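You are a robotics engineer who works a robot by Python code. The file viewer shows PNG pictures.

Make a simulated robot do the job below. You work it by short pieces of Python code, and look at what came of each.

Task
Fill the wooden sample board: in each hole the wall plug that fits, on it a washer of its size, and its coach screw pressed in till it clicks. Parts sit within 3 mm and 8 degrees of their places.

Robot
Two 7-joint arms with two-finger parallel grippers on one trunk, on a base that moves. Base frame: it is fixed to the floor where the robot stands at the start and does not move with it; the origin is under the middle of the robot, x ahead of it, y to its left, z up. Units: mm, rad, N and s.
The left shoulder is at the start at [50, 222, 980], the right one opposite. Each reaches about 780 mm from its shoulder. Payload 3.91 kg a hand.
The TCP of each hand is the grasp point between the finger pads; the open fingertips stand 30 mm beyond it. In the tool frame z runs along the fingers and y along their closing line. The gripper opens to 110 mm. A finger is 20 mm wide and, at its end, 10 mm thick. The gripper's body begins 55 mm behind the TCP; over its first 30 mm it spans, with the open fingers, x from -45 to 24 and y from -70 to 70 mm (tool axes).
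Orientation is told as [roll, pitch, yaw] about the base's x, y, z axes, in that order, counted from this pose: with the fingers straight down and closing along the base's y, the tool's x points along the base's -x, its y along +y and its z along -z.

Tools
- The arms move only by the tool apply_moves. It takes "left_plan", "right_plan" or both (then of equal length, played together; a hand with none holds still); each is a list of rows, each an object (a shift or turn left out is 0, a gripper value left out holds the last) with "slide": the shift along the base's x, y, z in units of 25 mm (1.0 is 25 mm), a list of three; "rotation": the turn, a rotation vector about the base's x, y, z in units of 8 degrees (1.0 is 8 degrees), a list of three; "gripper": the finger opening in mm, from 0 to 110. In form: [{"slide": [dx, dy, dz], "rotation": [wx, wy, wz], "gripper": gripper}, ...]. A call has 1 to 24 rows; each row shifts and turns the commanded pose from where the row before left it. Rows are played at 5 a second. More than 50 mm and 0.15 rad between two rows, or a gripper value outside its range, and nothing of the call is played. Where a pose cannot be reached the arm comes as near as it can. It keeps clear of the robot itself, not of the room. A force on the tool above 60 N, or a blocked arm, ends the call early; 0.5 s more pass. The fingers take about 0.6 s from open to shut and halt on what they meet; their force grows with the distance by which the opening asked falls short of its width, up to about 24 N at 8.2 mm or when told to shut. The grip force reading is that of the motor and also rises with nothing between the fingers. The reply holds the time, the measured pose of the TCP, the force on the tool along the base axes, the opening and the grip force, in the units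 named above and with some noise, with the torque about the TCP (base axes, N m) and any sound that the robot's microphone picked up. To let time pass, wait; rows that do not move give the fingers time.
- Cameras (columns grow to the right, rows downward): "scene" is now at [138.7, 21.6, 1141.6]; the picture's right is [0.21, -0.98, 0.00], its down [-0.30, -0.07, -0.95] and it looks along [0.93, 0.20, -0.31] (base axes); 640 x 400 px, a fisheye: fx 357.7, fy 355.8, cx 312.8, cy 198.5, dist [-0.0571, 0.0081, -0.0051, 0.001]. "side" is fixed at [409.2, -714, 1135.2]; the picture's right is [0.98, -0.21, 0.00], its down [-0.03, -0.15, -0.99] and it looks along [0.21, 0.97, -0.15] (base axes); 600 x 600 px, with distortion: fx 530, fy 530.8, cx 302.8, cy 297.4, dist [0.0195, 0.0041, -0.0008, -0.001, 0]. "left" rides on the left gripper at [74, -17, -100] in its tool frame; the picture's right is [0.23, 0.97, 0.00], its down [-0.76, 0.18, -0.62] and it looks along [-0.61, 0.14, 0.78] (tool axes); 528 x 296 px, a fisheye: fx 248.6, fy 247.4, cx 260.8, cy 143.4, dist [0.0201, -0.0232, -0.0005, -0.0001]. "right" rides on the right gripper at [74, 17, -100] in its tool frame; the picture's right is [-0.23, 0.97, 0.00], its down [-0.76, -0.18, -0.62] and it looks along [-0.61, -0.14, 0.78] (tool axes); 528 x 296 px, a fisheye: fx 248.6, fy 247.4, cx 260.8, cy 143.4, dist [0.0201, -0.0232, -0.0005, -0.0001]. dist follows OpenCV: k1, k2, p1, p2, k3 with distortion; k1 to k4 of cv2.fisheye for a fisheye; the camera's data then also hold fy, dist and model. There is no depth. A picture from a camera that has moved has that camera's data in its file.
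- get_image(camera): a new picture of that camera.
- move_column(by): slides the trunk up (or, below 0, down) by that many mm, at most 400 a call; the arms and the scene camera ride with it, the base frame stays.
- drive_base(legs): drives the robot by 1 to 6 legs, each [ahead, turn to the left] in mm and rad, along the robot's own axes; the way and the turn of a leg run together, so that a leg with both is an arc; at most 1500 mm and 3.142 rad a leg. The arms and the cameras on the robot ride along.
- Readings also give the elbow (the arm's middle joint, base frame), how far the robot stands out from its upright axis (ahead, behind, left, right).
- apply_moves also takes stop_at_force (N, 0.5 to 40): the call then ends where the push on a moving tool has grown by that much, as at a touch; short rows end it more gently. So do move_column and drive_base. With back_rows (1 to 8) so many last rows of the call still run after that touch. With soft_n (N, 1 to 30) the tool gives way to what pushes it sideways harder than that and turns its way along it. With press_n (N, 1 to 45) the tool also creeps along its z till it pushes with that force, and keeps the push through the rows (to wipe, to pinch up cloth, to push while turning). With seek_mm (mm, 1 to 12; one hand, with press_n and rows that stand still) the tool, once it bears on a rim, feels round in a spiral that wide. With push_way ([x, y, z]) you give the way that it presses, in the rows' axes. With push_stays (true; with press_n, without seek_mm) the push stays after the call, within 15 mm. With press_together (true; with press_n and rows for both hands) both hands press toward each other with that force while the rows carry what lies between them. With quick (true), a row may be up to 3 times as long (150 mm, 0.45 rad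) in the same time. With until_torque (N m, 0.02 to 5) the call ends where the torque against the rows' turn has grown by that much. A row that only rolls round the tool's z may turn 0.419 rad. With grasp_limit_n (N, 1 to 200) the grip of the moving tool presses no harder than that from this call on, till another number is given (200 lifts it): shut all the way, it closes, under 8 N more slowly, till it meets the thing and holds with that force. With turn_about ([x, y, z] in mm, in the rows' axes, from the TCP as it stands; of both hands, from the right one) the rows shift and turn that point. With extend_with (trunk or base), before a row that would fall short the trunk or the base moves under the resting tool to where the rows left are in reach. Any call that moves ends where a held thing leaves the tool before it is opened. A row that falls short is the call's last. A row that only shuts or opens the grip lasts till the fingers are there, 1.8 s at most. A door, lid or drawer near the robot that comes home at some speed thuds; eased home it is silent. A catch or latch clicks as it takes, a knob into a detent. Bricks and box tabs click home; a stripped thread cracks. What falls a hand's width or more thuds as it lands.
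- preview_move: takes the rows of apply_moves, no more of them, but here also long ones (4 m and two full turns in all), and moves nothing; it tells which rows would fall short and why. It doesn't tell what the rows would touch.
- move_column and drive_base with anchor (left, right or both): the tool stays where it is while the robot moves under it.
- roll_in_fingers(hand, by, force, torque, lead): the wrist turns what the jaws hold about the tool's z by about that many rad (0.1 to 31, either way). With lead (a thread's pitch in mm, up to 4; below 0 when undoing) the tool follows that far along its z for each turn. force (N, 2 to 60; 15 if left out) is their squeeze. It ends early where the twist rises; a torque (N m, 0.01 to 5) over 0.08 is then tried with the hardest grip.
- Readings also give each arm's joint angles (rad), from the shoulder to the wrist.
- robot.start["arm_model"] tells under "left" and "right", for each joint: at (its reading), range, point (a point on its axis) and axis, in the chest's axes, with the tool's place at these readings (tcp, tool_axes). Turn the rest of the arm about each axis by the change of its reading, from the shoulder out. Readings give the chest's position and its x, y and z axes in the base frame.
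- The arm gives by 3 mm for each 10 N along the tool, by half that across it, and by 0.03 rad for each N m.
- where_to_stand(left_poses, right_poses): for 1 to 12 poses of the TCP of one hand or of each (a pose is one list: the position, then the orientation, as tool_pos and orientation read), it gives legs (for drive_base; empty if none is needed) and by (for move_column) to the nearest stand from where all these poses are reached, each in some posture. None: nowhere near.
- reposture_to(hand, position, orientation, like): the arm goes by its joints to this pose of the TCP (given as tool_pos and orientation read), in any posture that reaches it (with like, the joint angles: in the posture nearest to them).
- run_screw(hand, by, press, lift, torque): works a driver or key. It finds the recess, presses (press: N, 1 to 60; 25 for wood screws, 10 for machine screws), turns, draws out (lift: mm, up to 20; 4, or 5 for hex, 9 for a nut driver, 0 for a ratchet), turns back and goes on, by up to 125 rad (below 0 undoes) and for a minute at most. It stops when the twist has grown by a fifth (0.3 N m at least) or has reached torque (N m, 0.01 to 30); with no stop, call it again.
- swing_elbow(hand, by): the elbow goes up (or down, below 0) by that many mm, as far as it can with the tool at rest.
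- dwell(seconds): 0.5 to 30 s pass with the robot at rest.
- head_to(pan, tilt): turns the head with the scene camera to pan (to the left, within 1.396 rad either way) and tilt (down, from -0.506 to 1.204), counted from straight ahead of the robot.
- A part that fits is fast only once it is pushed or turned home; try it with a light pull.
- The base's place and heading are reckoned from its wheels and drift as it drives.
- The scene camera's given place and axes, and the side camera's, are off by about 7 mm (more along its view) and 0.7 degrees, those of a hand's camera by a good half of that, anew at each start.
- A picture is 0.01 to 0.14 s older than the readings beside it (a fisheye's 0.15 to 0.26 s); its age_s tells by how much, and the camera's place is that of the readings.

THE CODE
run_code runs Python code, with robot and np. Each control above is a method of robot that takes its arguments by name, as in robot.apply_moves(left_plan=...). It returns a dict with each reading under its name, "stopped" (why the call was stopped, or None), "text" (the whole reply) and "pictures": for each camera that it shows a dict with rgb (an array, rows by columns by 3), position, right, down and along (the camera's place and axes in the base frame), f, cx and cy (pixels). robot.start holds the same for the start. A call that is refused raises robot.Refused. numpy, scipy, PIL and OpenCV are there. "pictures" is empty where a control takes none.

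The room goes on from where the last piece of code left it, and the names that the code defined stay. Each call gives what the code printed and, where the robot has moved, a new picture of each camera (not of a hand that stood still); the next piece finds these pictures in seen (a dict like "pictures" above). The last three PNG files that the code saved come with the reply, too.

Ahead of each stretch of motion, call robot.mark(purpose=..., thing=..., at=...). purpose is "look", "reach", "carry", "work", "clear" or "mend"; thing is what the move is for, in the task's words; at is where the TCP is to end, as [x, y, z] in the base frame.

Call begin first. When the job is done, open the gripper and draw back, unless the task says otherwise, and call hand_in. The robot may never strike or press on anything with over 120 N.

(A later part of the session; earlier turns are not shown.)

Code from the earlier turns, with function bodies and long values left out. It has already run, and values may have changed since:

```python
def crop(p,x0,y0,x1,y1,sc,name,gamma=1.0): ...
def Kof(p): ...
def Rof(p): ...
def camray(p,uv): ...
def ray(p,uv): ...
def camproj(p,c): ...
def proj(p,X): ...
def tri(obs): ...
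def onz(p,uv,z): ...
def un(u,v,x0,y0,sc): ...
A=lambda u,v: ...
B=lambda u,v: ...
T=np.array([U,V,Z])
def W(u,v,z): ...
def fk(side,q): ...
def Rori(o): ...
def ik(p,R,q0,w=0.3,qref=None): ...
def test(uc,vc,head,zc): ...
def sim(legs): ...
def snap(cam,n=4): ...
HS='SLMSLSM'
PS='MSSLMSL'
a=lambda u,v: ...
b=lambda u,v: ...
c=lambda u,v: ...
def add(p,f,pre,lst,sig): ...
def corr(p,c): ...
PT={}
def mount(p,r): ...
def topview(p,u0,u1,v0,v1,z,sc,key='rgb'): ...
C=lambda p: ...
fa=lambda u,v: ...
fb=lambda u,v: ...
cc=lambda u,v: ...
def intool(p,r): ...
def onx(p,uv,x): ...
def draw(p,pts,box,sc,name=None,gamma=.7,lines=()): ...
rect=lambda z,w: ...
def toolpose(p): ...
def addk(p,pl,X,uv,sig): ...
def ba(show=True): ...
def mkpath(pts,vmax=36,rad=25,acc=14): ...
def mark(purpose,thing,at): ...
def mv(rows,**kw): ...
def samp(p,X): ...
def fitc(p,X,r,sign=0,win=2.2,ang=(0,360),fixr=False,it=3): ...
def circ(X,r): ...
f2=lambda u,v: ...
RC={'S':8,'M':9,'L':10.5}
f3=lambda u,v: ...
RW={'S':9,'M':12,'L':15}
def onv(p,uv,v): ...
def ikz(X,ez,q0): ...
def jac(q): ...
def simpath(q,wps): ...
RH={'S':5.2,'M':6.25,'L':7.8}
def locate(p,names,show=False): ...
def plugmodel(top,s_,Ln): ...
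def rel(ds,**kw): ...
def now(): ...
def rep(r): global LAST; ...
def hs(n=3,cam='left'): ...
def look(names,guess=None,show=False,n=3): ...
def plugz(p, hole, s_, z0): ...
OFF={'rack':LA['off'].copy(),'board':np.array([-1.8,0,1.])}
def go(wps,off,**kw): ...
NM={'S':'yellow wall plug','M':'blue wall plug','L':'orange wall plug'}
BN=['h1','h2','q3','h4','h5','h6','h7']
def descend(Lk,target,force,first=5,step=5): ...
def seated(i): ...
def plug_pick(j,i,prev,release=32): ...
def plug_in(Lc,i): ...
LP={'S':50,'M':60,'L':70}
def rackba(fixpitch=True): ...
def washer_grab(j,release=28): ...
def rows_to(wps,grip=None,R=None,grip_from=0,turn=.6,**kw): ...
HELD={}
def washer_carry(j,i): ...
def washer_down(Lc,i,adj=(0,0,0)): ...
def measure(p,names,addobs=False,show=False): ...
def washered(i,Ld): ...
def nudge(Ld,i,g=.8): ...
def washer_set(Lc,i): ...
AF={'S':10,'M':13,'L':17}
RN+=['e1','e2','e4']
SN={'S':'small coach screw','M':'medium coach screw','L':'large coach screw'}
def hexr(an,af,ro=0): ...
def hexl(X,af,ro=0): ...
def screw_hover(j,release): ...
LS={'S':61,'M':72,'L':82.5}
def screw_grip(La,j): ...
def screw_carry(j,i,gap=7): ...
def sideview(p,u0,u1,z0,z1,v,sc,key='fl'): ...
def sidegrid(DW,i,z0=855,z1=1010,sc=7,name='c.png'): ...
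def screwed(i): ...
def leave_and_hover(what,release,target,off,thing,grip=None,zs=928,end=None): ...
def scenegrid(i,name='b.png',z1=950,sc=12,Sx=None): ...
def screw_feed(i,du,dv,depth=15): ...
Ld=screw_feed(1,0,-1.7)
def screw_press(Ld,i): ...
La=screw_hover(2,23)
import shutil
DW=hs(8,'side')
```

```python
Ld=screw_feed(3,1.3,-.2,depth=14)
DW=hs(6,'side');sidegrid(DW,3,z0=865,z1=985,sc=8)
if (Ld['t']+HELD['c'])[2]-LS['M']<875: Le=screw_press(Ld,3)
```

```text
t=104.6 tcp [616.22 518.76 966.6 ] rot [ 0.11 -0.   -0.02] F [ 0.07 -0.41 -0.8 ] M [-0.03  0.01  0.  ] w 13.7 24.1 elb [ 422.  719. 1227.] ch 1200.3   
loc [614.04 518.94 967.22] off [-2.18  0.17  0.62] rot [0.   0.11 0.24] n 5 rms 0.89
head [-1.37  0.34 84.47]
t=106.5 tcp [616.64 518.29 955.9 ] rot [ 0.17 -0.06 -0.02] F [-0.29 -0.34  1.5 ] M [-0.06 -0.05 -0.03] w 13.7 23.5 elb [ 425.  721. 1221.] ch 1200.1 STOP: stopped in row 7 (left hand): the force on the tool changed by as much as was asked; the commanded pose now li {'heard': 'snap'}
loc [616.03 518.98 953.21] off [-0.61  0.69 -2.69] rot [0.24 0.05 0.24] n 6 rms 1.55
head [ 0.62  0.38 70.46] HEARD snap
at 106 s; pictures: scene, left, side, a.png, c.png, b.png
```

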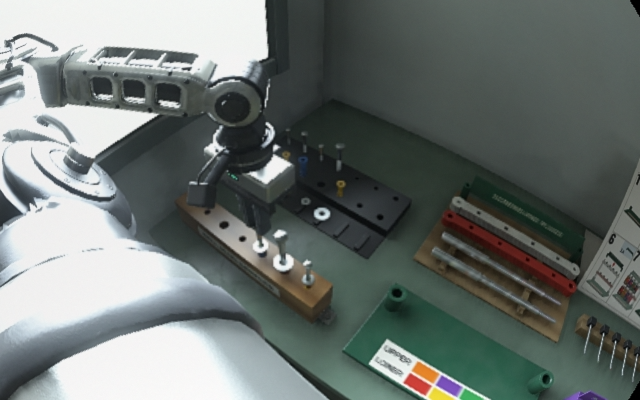

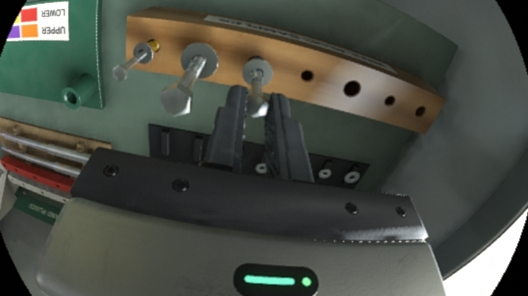

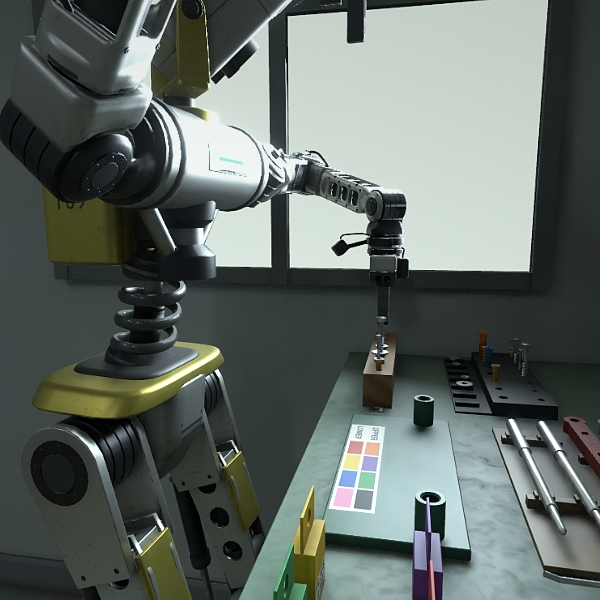

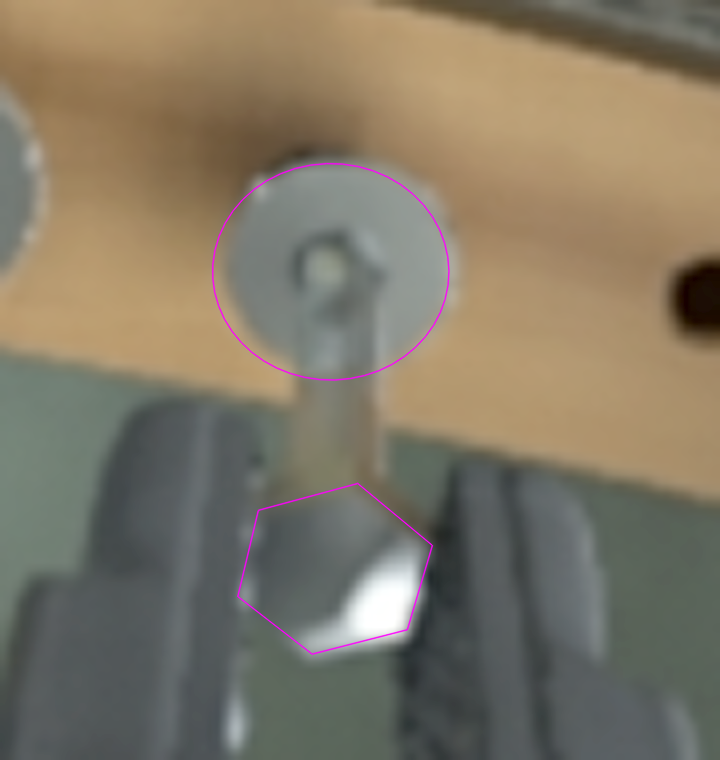

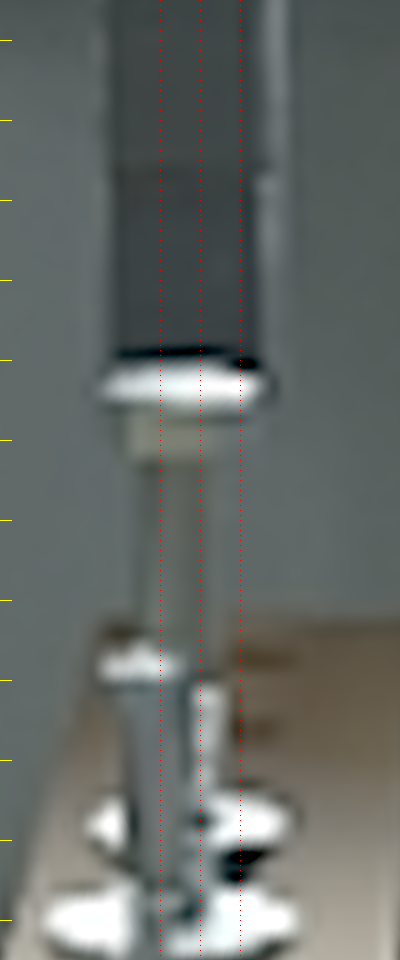

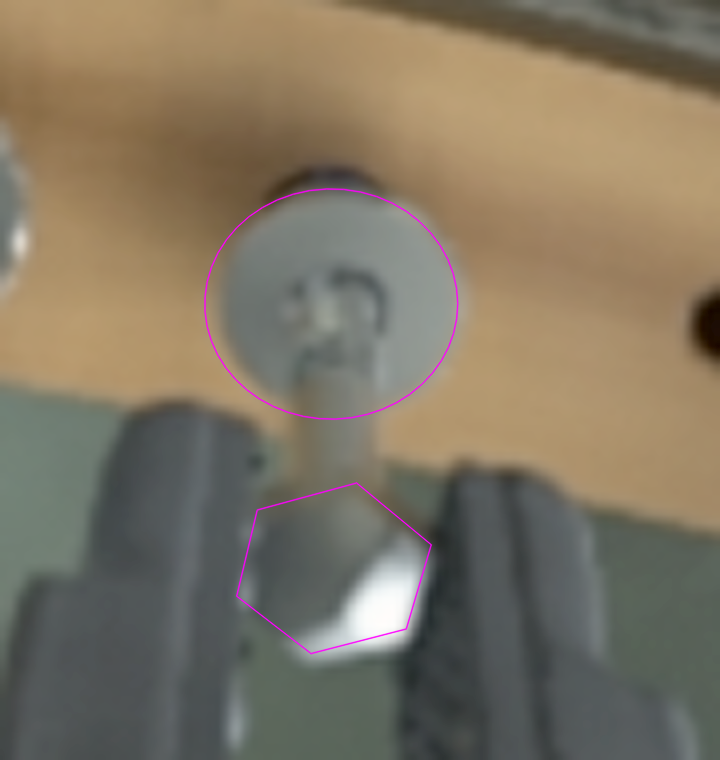

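```python
screwed(3);PT['x3'][:2]=[613.9,519.2]
p=PT['p3']
r=leave_and_hover(SN['M'],26,p+[0,0,85],np.zeros(3),NM['S'],grip=30,zs=945,end=p+[0,0,23])
r=rep(robot.drive_base(legs=[[0,-0.27]],anchor='left'));print(r['robot x, y, heading'],r['left_joint angles'])
La=hs(3)
draw(C(La),np.array([PT[n] for n in RN])@T,(100,0,500,200),3,'a.png')
locate(La,RN,True);
```

```text
t=109.1 tcp [826.17 512.98 938.4 ] rot [-0.17  0.34 -0.19] F [-0.49  0.11  0.3 ] M [-0.    0.03 -0.01] w 29.6 0.1 elb [ 568.  644. 1100.] ch 1200.3   
t=112.2 tcp [827.06 511.94 937.  ] rot [-0.   -0.11 -0.25] F [ 0.51  0.33 -0.1 ] M [0.   0.   0.01] w 29.6 0.0 elb [ 581.  663. 1182.] ch 1200.6   
[374.6, 59.7, -0.794] [0.62, 1.513, -0.822, 1.759, 1.485, -1.381, 0.613]
loc [826.17 511.43 936.89] off [-0.89 -0.52 -0.11] rot [ 0.1  -0.15 -0.11] n 11 rms 0.52
p3 [825.58 513.55 854.34] [-0.05 -0.07  0.  ] 8.12 0.11 True
p5 [826.18 603.51 864.9 ] [-0.01 -0.12  0.  ] 9.23 0.09 True
p6 [826.54 648.3  855.62] [-0.01 -0.04  0.  ] 8.16 0.1 True
p7 [827.06 693.36 875.16] [ 0.1 -0.1  0. ] 10.48 0.14 True
w3 [772.68 516.27 816.48] [-0.06  0.1   0.  ] 14.75 0.04 True
w4 [778.5  559.32 816.36] [-0.06  0.02  0.  ] 9.01 0.09 True
w6 [769.99 649.61 816.76] [-0.07 -0.06  0.  ] 9.08 0.12 True
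w7 [769.41 695.27 816.94] [-0.01 -0.    0.  ] 12.09 0.17 True
e1 [824.91 423.26 824.3 ] [ 0.11 -0.14  0.  ] 6.48 0.09 True
e2 [825.14 468.44 824.52] [-0.02  0.04  0.  ] 5.22 0.12 True
e4 [825.99 558.78 824.96] [0.11 0.38 0.  ] 7.96 0.12 True
at 112 s; pictures: scene, right, left, side, a.png
```

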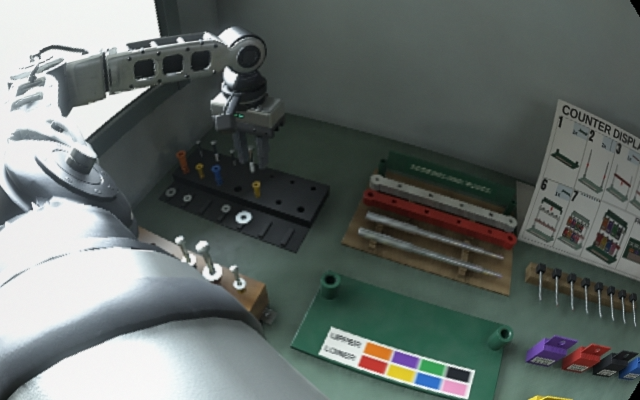

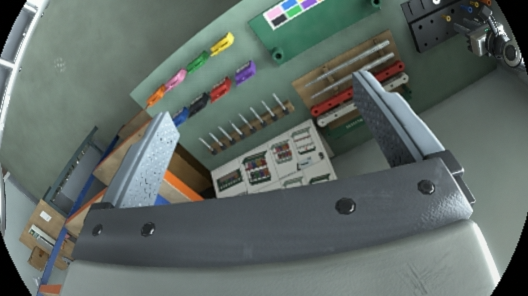

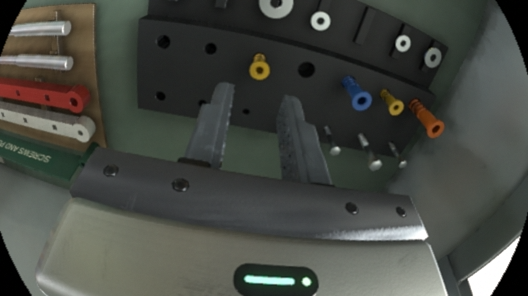

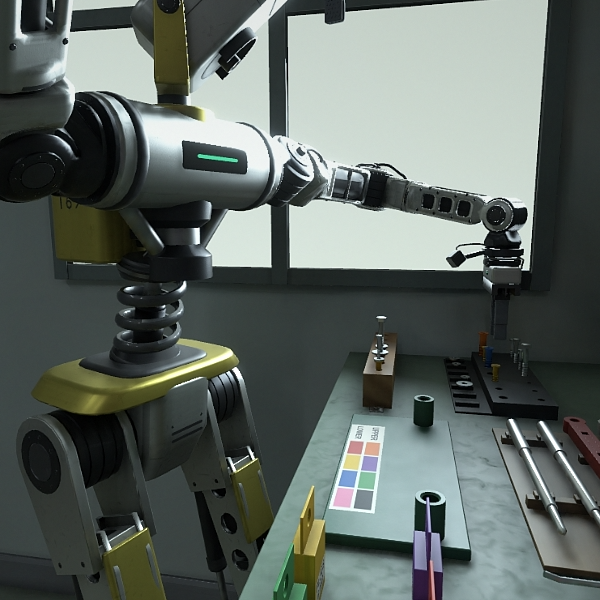

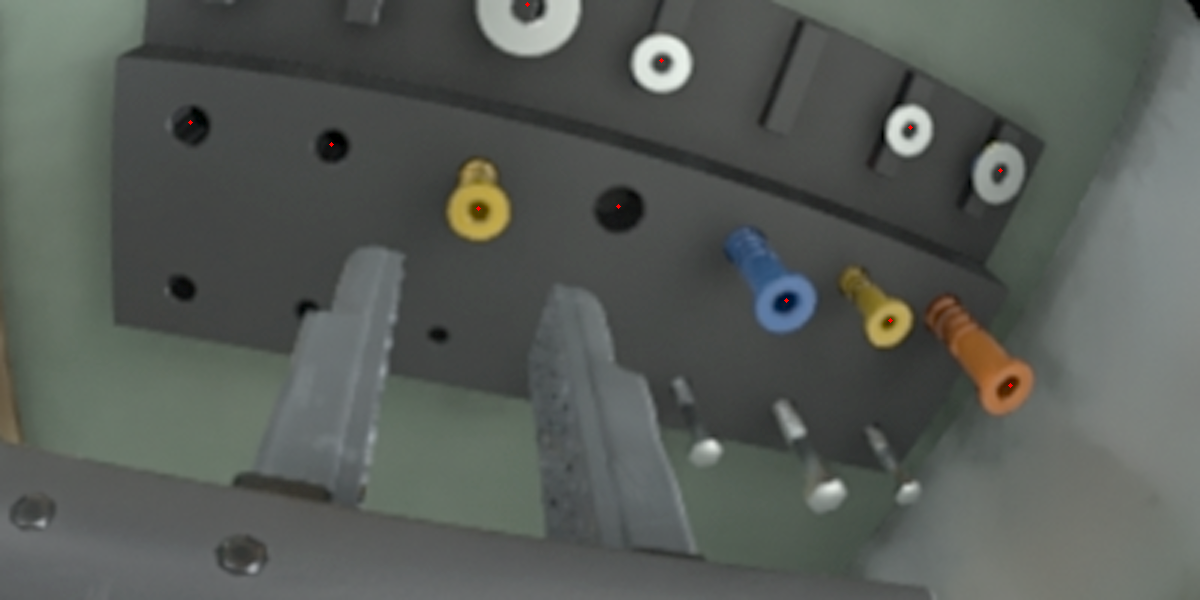

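```python
PT['e4'][1]+=.4
def plug_carry(La,j,i):
    z_=PS[j-1];assert z_==HS[i-1];p=PT[f'p{j}'];h=PT[f'h{i}']
    assert La['n']>=3;OFF['rack']=La['off'].copy()
    r=mv(go([p+[0,.3,33],p+[0,.3,23]],La['off'],acc=10,rad=5,turn=False)+[{'gripper':0}]);RN.remove(f'p{j}')
    assert not r['stopped'] and abs(r['left_grip_width']-2*RC[z_]+.7)<1.5
    Lb=look(RN,OFF['rack']);HELD['c']=p-Lb['t'];print('held',HELD['c']);HELD['c'][1]=-.3;RN.append(f'e{j}')
    t0,_=now();hz=-HELD['c'][2]+LP[z_]+7
    mark('carry',NM[z_],h+[0,0,41])
    r=mv(rows_to([t0+[0,0,62],np.r_[p[0]-55,p[1],t0[2]+72],h+[50,0,hz+6]-OFF['board'],h+[0,0,hz]-OFF['board']],rad=35,acc=11))
    Lc=look([n for n in BN if n!=f'h{i}'],OFF['board'],True);OFF['board']=Lc['off'].copy();print('err',Lc['t']+HELD['c']-h)
    draw(Lc['loc'],[],(210,40,320,140),7,'a.png',lines=plugmodel(Lc['t']+HELD['c'],z_,LP[z_])+[circ(h,RH[z_])])
    return Lc
def plug_in(Lc,i,adj=(.7,0,0)):
    z_=HS[i-1];h=PT[f'h{i}']
    mark('work',NM[z_],h+[0,0,41])
    r=descend(Lc,h+[0,0,14]-HELD['c']+adj,5)
    Ld=look([n for n in BN if n!=f'h{i}'],OFF['board']);print('top',Ld['t']+HELD['c']-h)
    draw(Ld['loc'],[],(150,30,400,160),4,'b.png')
    assert (Ld['t']+HELD['c'])[2]<881;seated(i);PT[f'q{i}'][2]=879;return Ld
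def plug_hover(j,release,what=None):
    z_=PS[j-1];p=PT[f'p{j}'];op=2*RC[z_]+12
    leave_and_hover(what,release,p+[0,0,42],OFF['rack'],NM[z_],end=p+[0,0,23],grip=op if abs(op-release)>=3 else None,zs=925)
    return look(RN,OFF['rack'])
Lc=plug_carry(La,3,4)
```

```text
t=114.0 tcp [825.53 515.2  879.  ] rot [-0.   -0.23 -0.25] F [1.02 0.66 0.5 ] M [0.01 0.   0.01] w 15.0 24.0 elb [ 590.  653. 1163.] ch 1200.6   
loc [825.69 514.65 878.54] off [ 0.16 -0.55 -0.46] rot [ 0.11 -0.31 -0.17] n 10 rms 0.39
held [ -0.06  -1.03 -24.2 ]
t=116.6 tcp [613.66 563.36 942.7 ] rot [-0.   -0.23 -0.37] F [ 1.55 -0.3   0.4 ] M [-0.01 -0.02  0.  ] w 15.0 23.3 elb [ 452.  652. 1353.] ch 1200.6   
loc [612.37 563.13 941.51] off [-1.29 -0.23 -1.19] rot [-0.27 -0.07 -0.05] n 5 rms 2.01
x1 [612.9  427.89 882.  ] [0.1  0.09 0.  ] 8.75 0.22 True
x2 [612.5  474.24 882.  ] [-0.2   0.94  0.  ] 14.62 0.3 False
x3 [612.88 518.91 882.  ] [-1.02 -0.29  0.  ] 11.83 0.18 True
h5 [614.28 608.55 861.  ] [0.07 0.25 0.  ] 7.7 0.14 True
h6 [615.   653.66 861.  ] [0.5  0.36 0.  ] 5.97 0.08 True
h7 [614.67 697.83 861.  ] [-0.12 -0.47  0.  ] 6.05 0.19 True
err [-1.61 -0.47 56.31]
at 117 s; pictures: scene, left, side, a.png
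```

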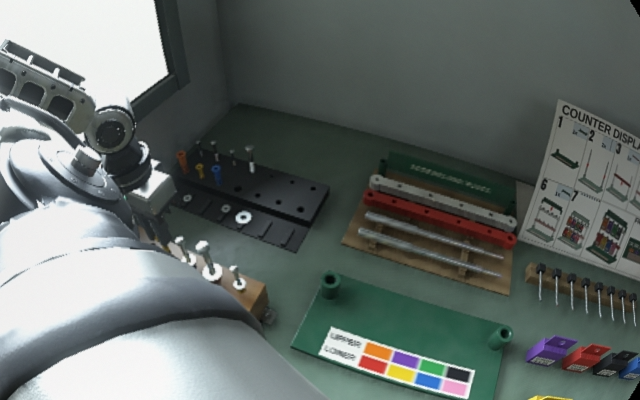

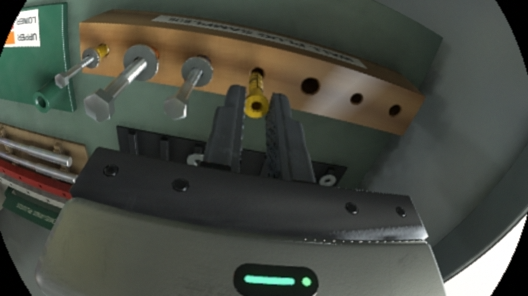

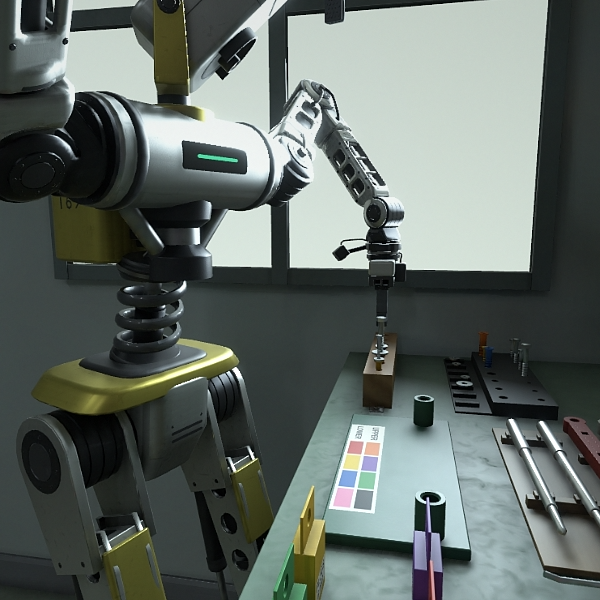

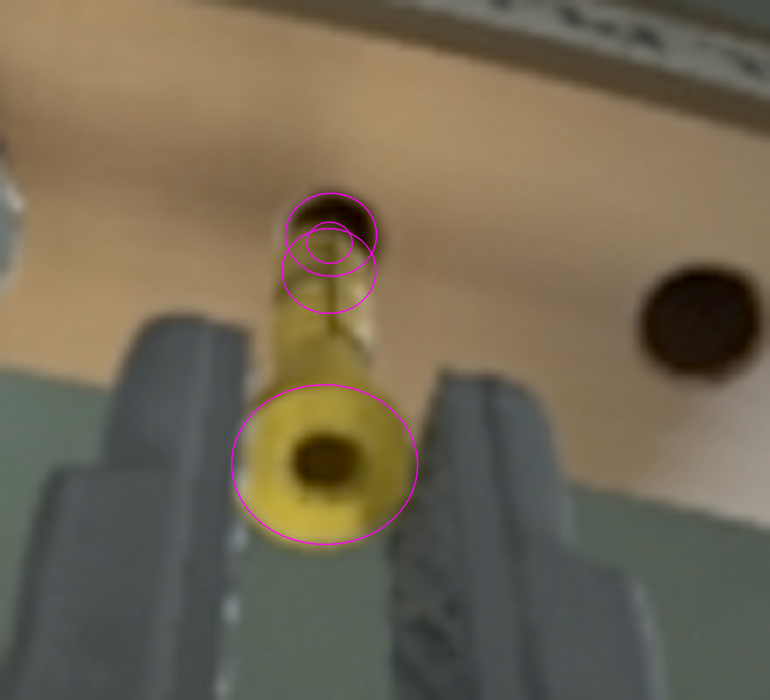

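```python
PT['x3'][:2]=[612.9,518.9]
Ld=plug_in(Lc,4,adj=(.3,0,0))
ls=[np.array([[u,v,z] for u in np.linspace(560,900,20)])@T for v,z in((761,958),(761,998),(786,998))]
draw(Lc['loc'],[],(380,60,528,296),4,'a.png',gamma=.5,lines=ls)
draw(Ld['loc'],[],(380,60,528,296),4,'c.png',gamma=.5,lines=ls);
```

```text
t=119.2 tcp [616.65 563.03 902.4 ] rot [ 0.06 -0.23 -0.37] F [0.06 1.12 0.7 ] M [0.09 0.01 0.  ] w 15.0 24.4 elb [ 482.  663. 1325.] ch 1200.5 STOP: stopped in row 9 (left hand): the force on the tool changed by as much as was asked; the commanded pose now li 
loc [613.76 563.71 902.03] off [-2.88  0.68 -0.37] rot [-0.04 -0.07  0.01] n 5 rms 1.41
top [-0.22  0.11 16.83]
at 119 s; pictures: scene, left, side, b.png, a.png, c.png
```

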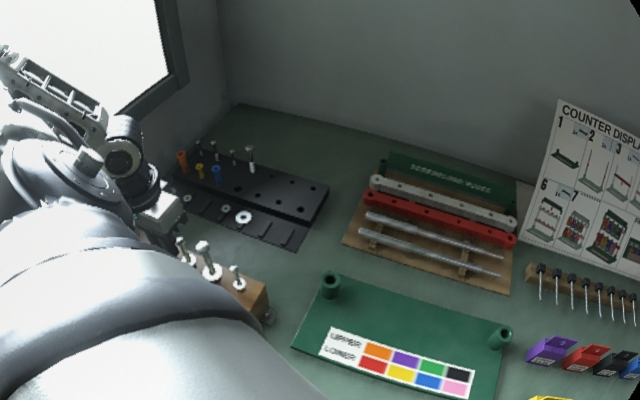

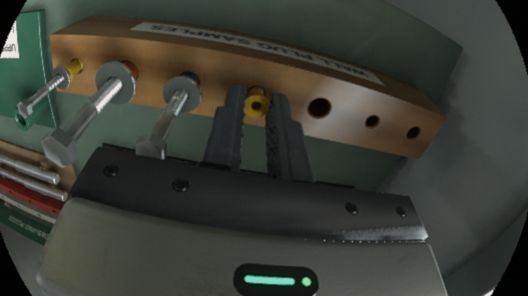

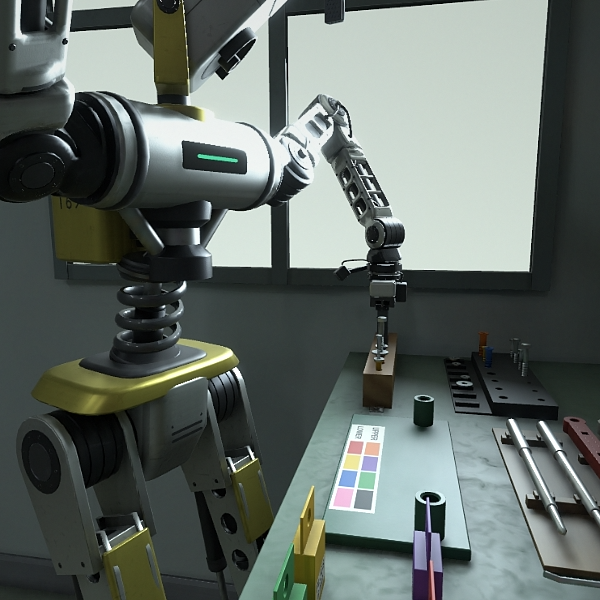

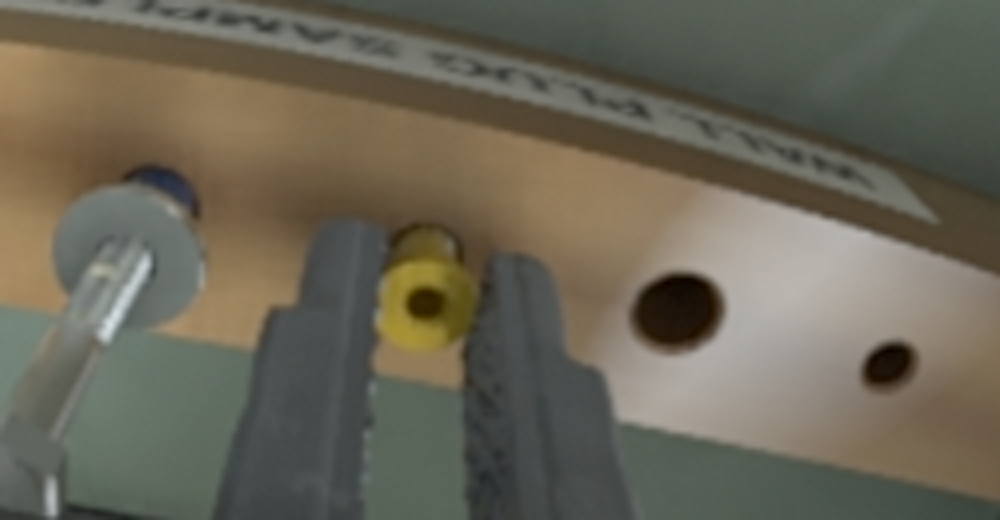

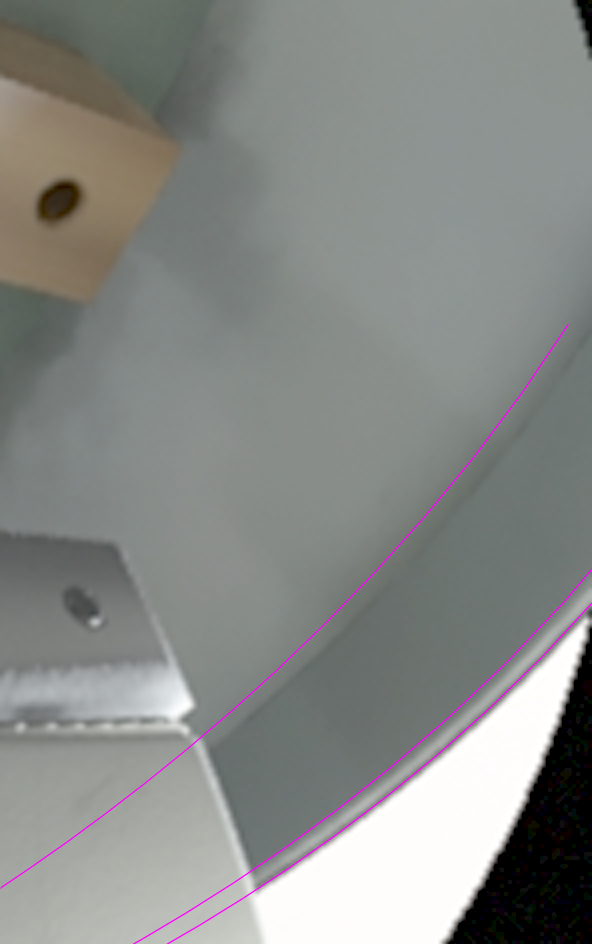

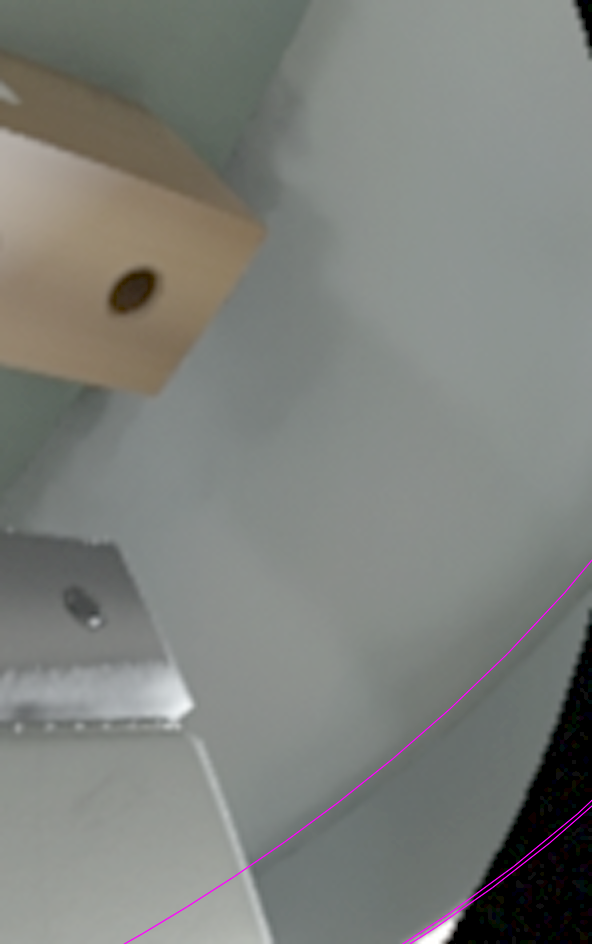

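```python
La=plug_hover(7,27,NM['S'])
Lc=plug_carry(La,7,5)
```

```text
t=122.3 tcp [827.11 692.55 917.3 ] rot [-0.23  0.23  0.26] F [-0.17 -0.62  0.4 ] M [ 0.02 -0.    0.03] w 32.8 0.0 elb [ 559.  669. 1216.] ch 1200.6   
loc [824.75 688.96 918.05] off [-2.35 -3.59  0.75] rot [ 0.02  0.22 -0.11] n 8 rms 0.92
t=123.6 tcp [830.2  697.72 896.2 ] rot [-0.23  0.23  0.26] F [ 0.65 -0.48 -0.4 ] M [ 0.02  0.01 -0.01] w 20.0 23.8 elb [ 570.  666. 1204.] ch 1200.6   
loc [828.82 693.56 896.7 ] off [-1.38 -4.16  0.5 ] rot [-0.19  0.29  0.26] n 5 rms 0.59
held [ -1.85  -0.1  -21.53]
t=126.3 tcp [613.53 608.15 961.9 ] rot [ 0.06 -0.11  0.21] F [ 0.47  0.42 -0.7 ] M [-0.01 -0.02  0.02] w 20.1 23.9 elb [ 419.  651. 1359.] ch 1200.6   
loc [613.55 609.25 961.66] off [ 0.02  1.09 -0.24] rot [-0.27 -0.23  0.42] n 5 rms 1.05
x1 [613.58 425.82 882.  ] [ 0.78 -1.98  0.  ] 8.31 0.12 True
x2 [612.26 473.71 882.  ] [-0.44  0.41  0.  ] 14.94 0.31 False
x3 [613.02 518.71 882.  ] [ 0.12 -0.19  0.  ] 11.98 0.17 True
q4 [614.16 563.18 879.  ] [ 0.24 -0.12  0.  ] 7.99 0.1 True
h6 [614.42 653.48 861.  ] [-0.08  0.18  0.  ] 5.16 0.13 True
h7 [614.73 698.24 861.  ] [-0.06 -0.06  0.  ] 6.23 0.1 True
err [-2.51  0.65 79.13]
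at 126 s; pictures: scene, left, side, a.png
```

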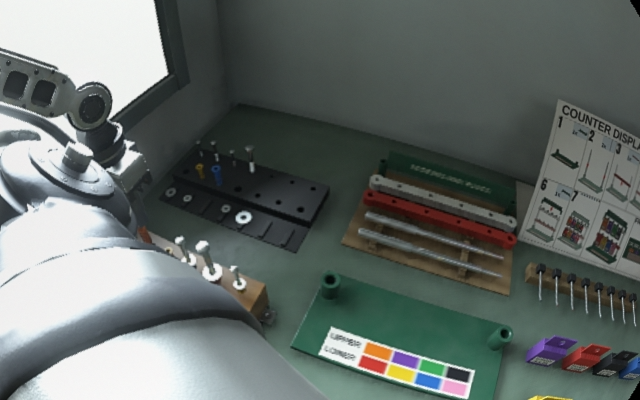

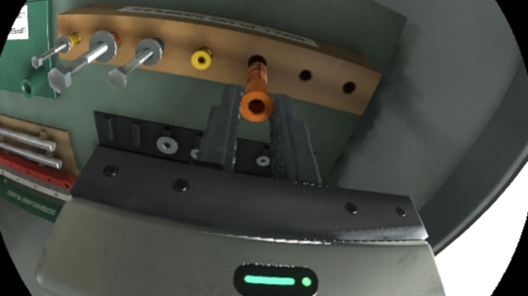

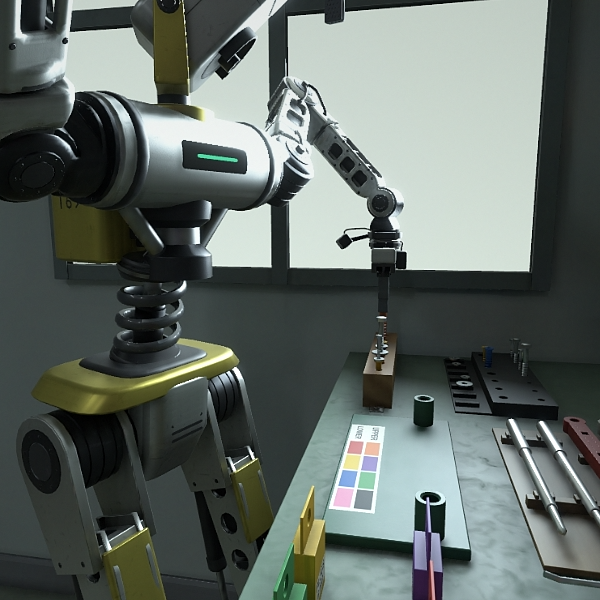

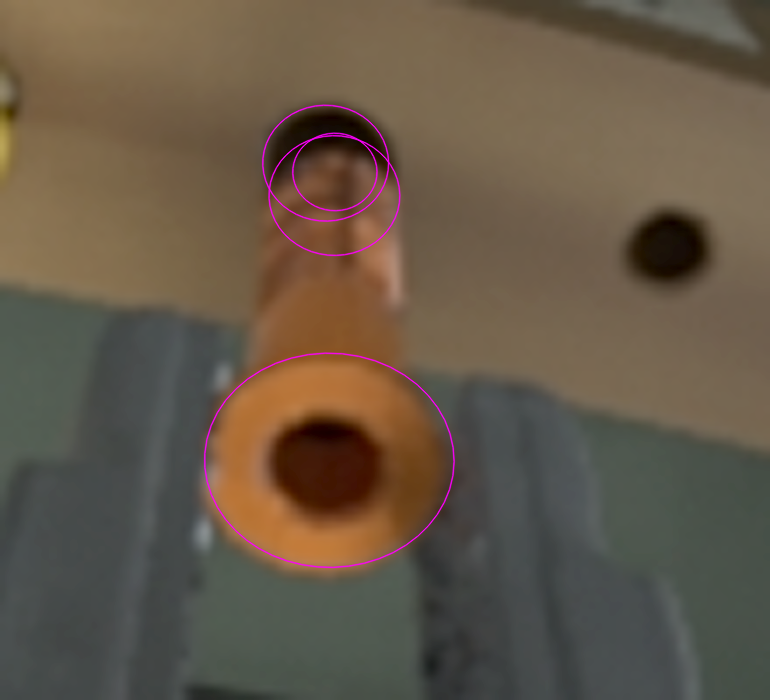

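```python
def look(names,guess=None,show=False,n=3):
    p=hs(n);t,_=now()
    names=[k for k in names if not(k[0]=='x' and int(k[1]) in DONE and abs(PT[k][1]-t[1])>150)]
    if guess is not None: p['guess']=np.array(guess,float)
    return locate(p,names,show)
DONE={1,2,3}
Ld=plug_in(Lc,5,adj=(0,0.2,0))
La=plug_hover(6,31,NM['L'])
Lc=plug_carry(La,6,6)
```

```text
t=129.8 tcp [618.39 608.53 901.2 ] rot [0.17 0.   0.21] F [1.06 0.57 0.9 ] M [0.01 0.07 0.02] w 20.1 24.0 elb [ 463.  665. 1325.] ch 1200.6 STOP: stopped in row 14 (left hand): the force on the tool changed by as much as was asked; the commanded pose now l 
loc [614.91 608.4  901.28] off [-3.48 -0.13  0.08] rot [0.05 0.13 0.47] n 4 rms 1.39
top [-1.15 -0.2  18.75]
t=132.7 tcp [827.02 651.26 897.7 ] rot [0.06 0.17 0.09] F [0.05 0.13 0.  ] M [-0.01 -0.01  0.02] w 28.1 0.0 elb [ 566.  673. 1208.] ch 1200.6   
loc [826.38 648.42 897.23] off [-0.63 -2.85 -0.47] rot [0.1  0.28 0.24] n 9 rms 0.81
t=134.2 tcp [828.63 652.07 878.5 ] rot [ 0.17  0.11 -0.25] F [0.4  0.83 0.4 ] M [ 0.02 -0.    0.04] w 14.9 23.9 elb [ 570.  667. 1195.] ch 1200.6   
loc [826.9  649.02 878.73] off [-1.73 -3.06  0.23] rot [ 0.12  0.24 -0.23] n 8 rms 0.87
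held [ -0.36  -0.67 -23.11]
t=136.9 tcp [614.62 651.4  940.5 ] rot [ 0.23 -0.11  0.15] F [-0.31 -0.03 -0.7 ] M [-0.04 -0.04  0.  ] w 14.9 23.9 elb [ 419.  654. 1344.] ch 1200.7   
loc [610.77 650.22 940.91] off [-3.85 -1.18  0.41] rot [ 0.22 -0.01  0.39] n 4 rms 1.07
x3 [612.77 518.97 882.  ] [-0.13  0.07  0.  ] 11.88 0.22 True
q4 [613.96 563.02 879.  ] [ 0.04 -0.28  0.  ] 7.95 0.05 True
q5 [614.28 608.66 879.  ] [0.07 0.36 0.  ] 10.38 0.09 True
h7 [614.79 698.2  861.  ] [ 0.  -0.1  0. ] 6.39 0.13 True
err [-4.09 -3.38 56.8 ]
at 137 s; pictures: scene, left, side, b.png, a.png
```

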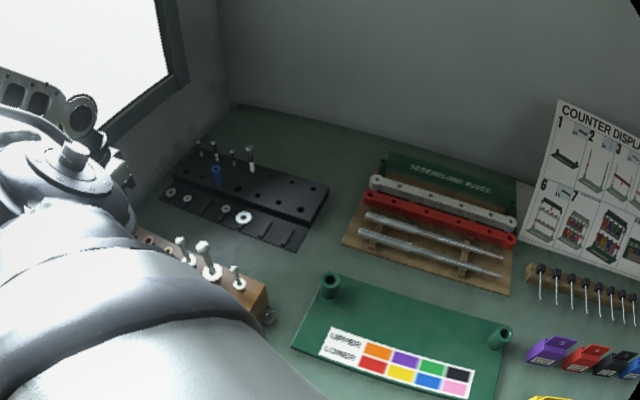

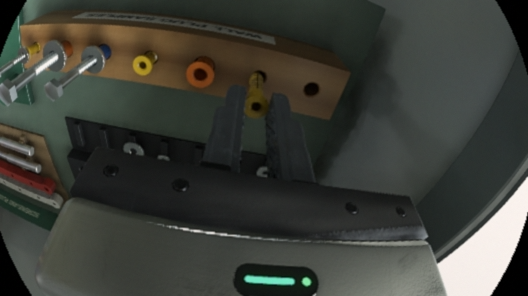

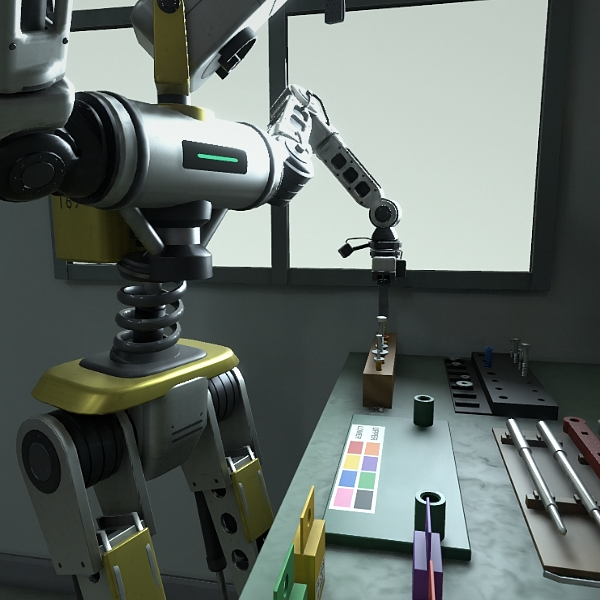

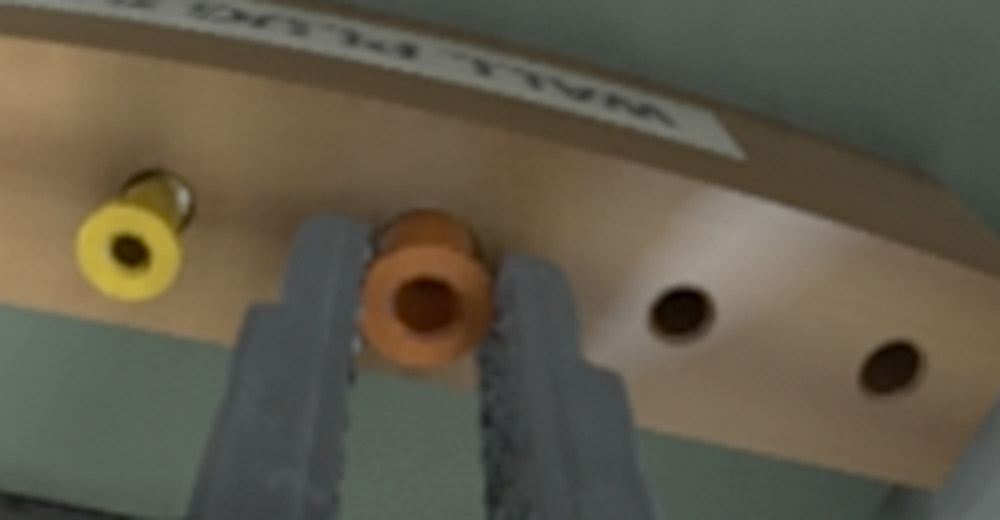

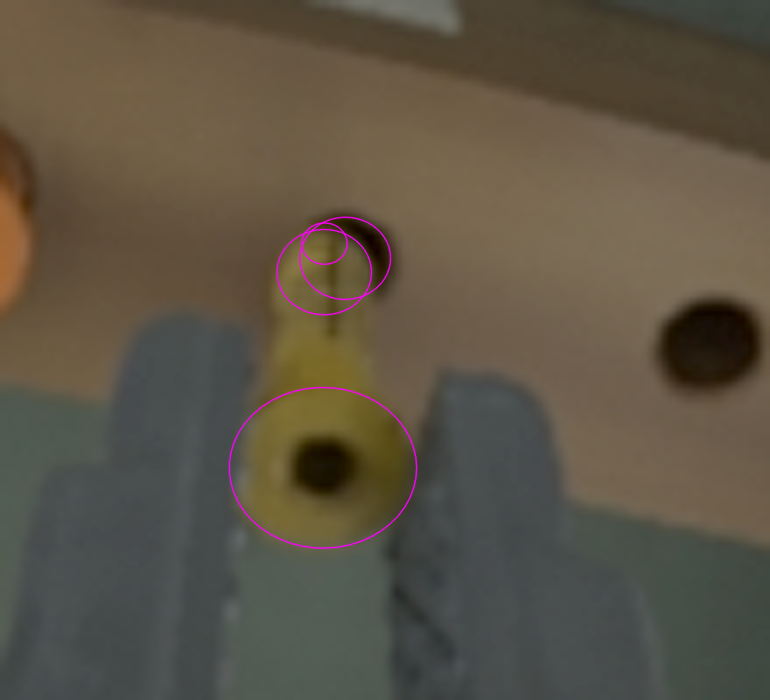

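```python
def descend(Lk,target,force,first=3,step=5):
    e=np.array(target)-Lk['t'];n=max(1,int(np.ceil((-e[2]-first)/step)))
    return mv(rel([[e[0],e[1],-first]]+[[0,0,(e[2]+first)/n]]*n),stop_at_force=force)
PT['q4'][:2]=[614.0,563.1];PT['q5'][:2]=[614.25,608.55]
Ld=plug_in(Lc,6,adj=(-.2,0,0))
La=plug_hover(5,28,NM['S'])
OFF['board']=np.array([-2.8,-.5,0.])
Lc=plug_carry(La,5,7)
```

```text
t=139.4 tcp [617.82 654.32 902.8 ] rot [ 0.23 -0.11  0.15] F [1.17 0.07 0.  ] M [-0.01 -0.02  0.02] w 14.9 23.6 elb [ 448.  665. 1324.] ch 1200.6 STOP: stopped in row 9 (left hand): the force on the tool changed by as much as was asked; the commanded pose now li 
loc [614.21 653.99 902.99] off [-3.61 -0.33  0.19] rot [ 0.16 -0.13  0.39] n 4 rms 0.43
top [-0.65  0.39 18.88]
t=142.0 tcp [827.65 607.57 907.2 ] rot [0.11 0.   0.15] F [-0.85 -0.81 -0.3 ] M [-0.03  0.03 -0.02] w 28.2 0.1 elb [ 568.  669. 1205.] ch 1200.7   
loc [824.63 605.23 908.29] off [-3.02 -2.34  1.09] rot [0.03 0.27 0.28] n 10 rms 0.68
t=143.4 tcp [827.67 607.03 886.4 ] rot [-0.17 -0.17 -0.14] F [-1.04 -0.13 -0.1 ] M [-0.01 -0.02  0.  ] w 17.2 23.8 elb [ 572.  665. 1198.] ch 1200.7   
loc [827.43 604.48 886.1 ] off [-0.23 -2.55 -0.3 ] rot [-0.37  0.07 -0.22] n 9 rms 0.84
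held [ -1.25  -0.85 -21.2 ]
t=146.1 tcp [617.8  697.85 949.7 ] rot [-0.17 -0.17 -0.14] F [-0.31  0.96  0.3 ] M [-0.02 -0.01  0.02] w 17.2 23.8 elb [ 405.  663. 1331.] ch 1200.5   
loc [616.81 695.73 949.34] off [-0.99 -2.12 -0.36] rot [-0.19 -0.23 -0.15] n 3 rms 0.41
q4 [613.95 563.09 879.  ] [-0.05 -0.01  0.  ] 7.93 0.09 True
q5 [614.35 608.53 879.  ] [ 0.1  -0.02  0.  ] 10.31 0.1 True
q6 [614.45 653.33 879.  ] [-0.05  0.03  0.  ] 7.95 0.05 True
err [ 0.77 -2.87 67.14]
at 146 s; pictures: scene, left, side, b.png, a.png
```

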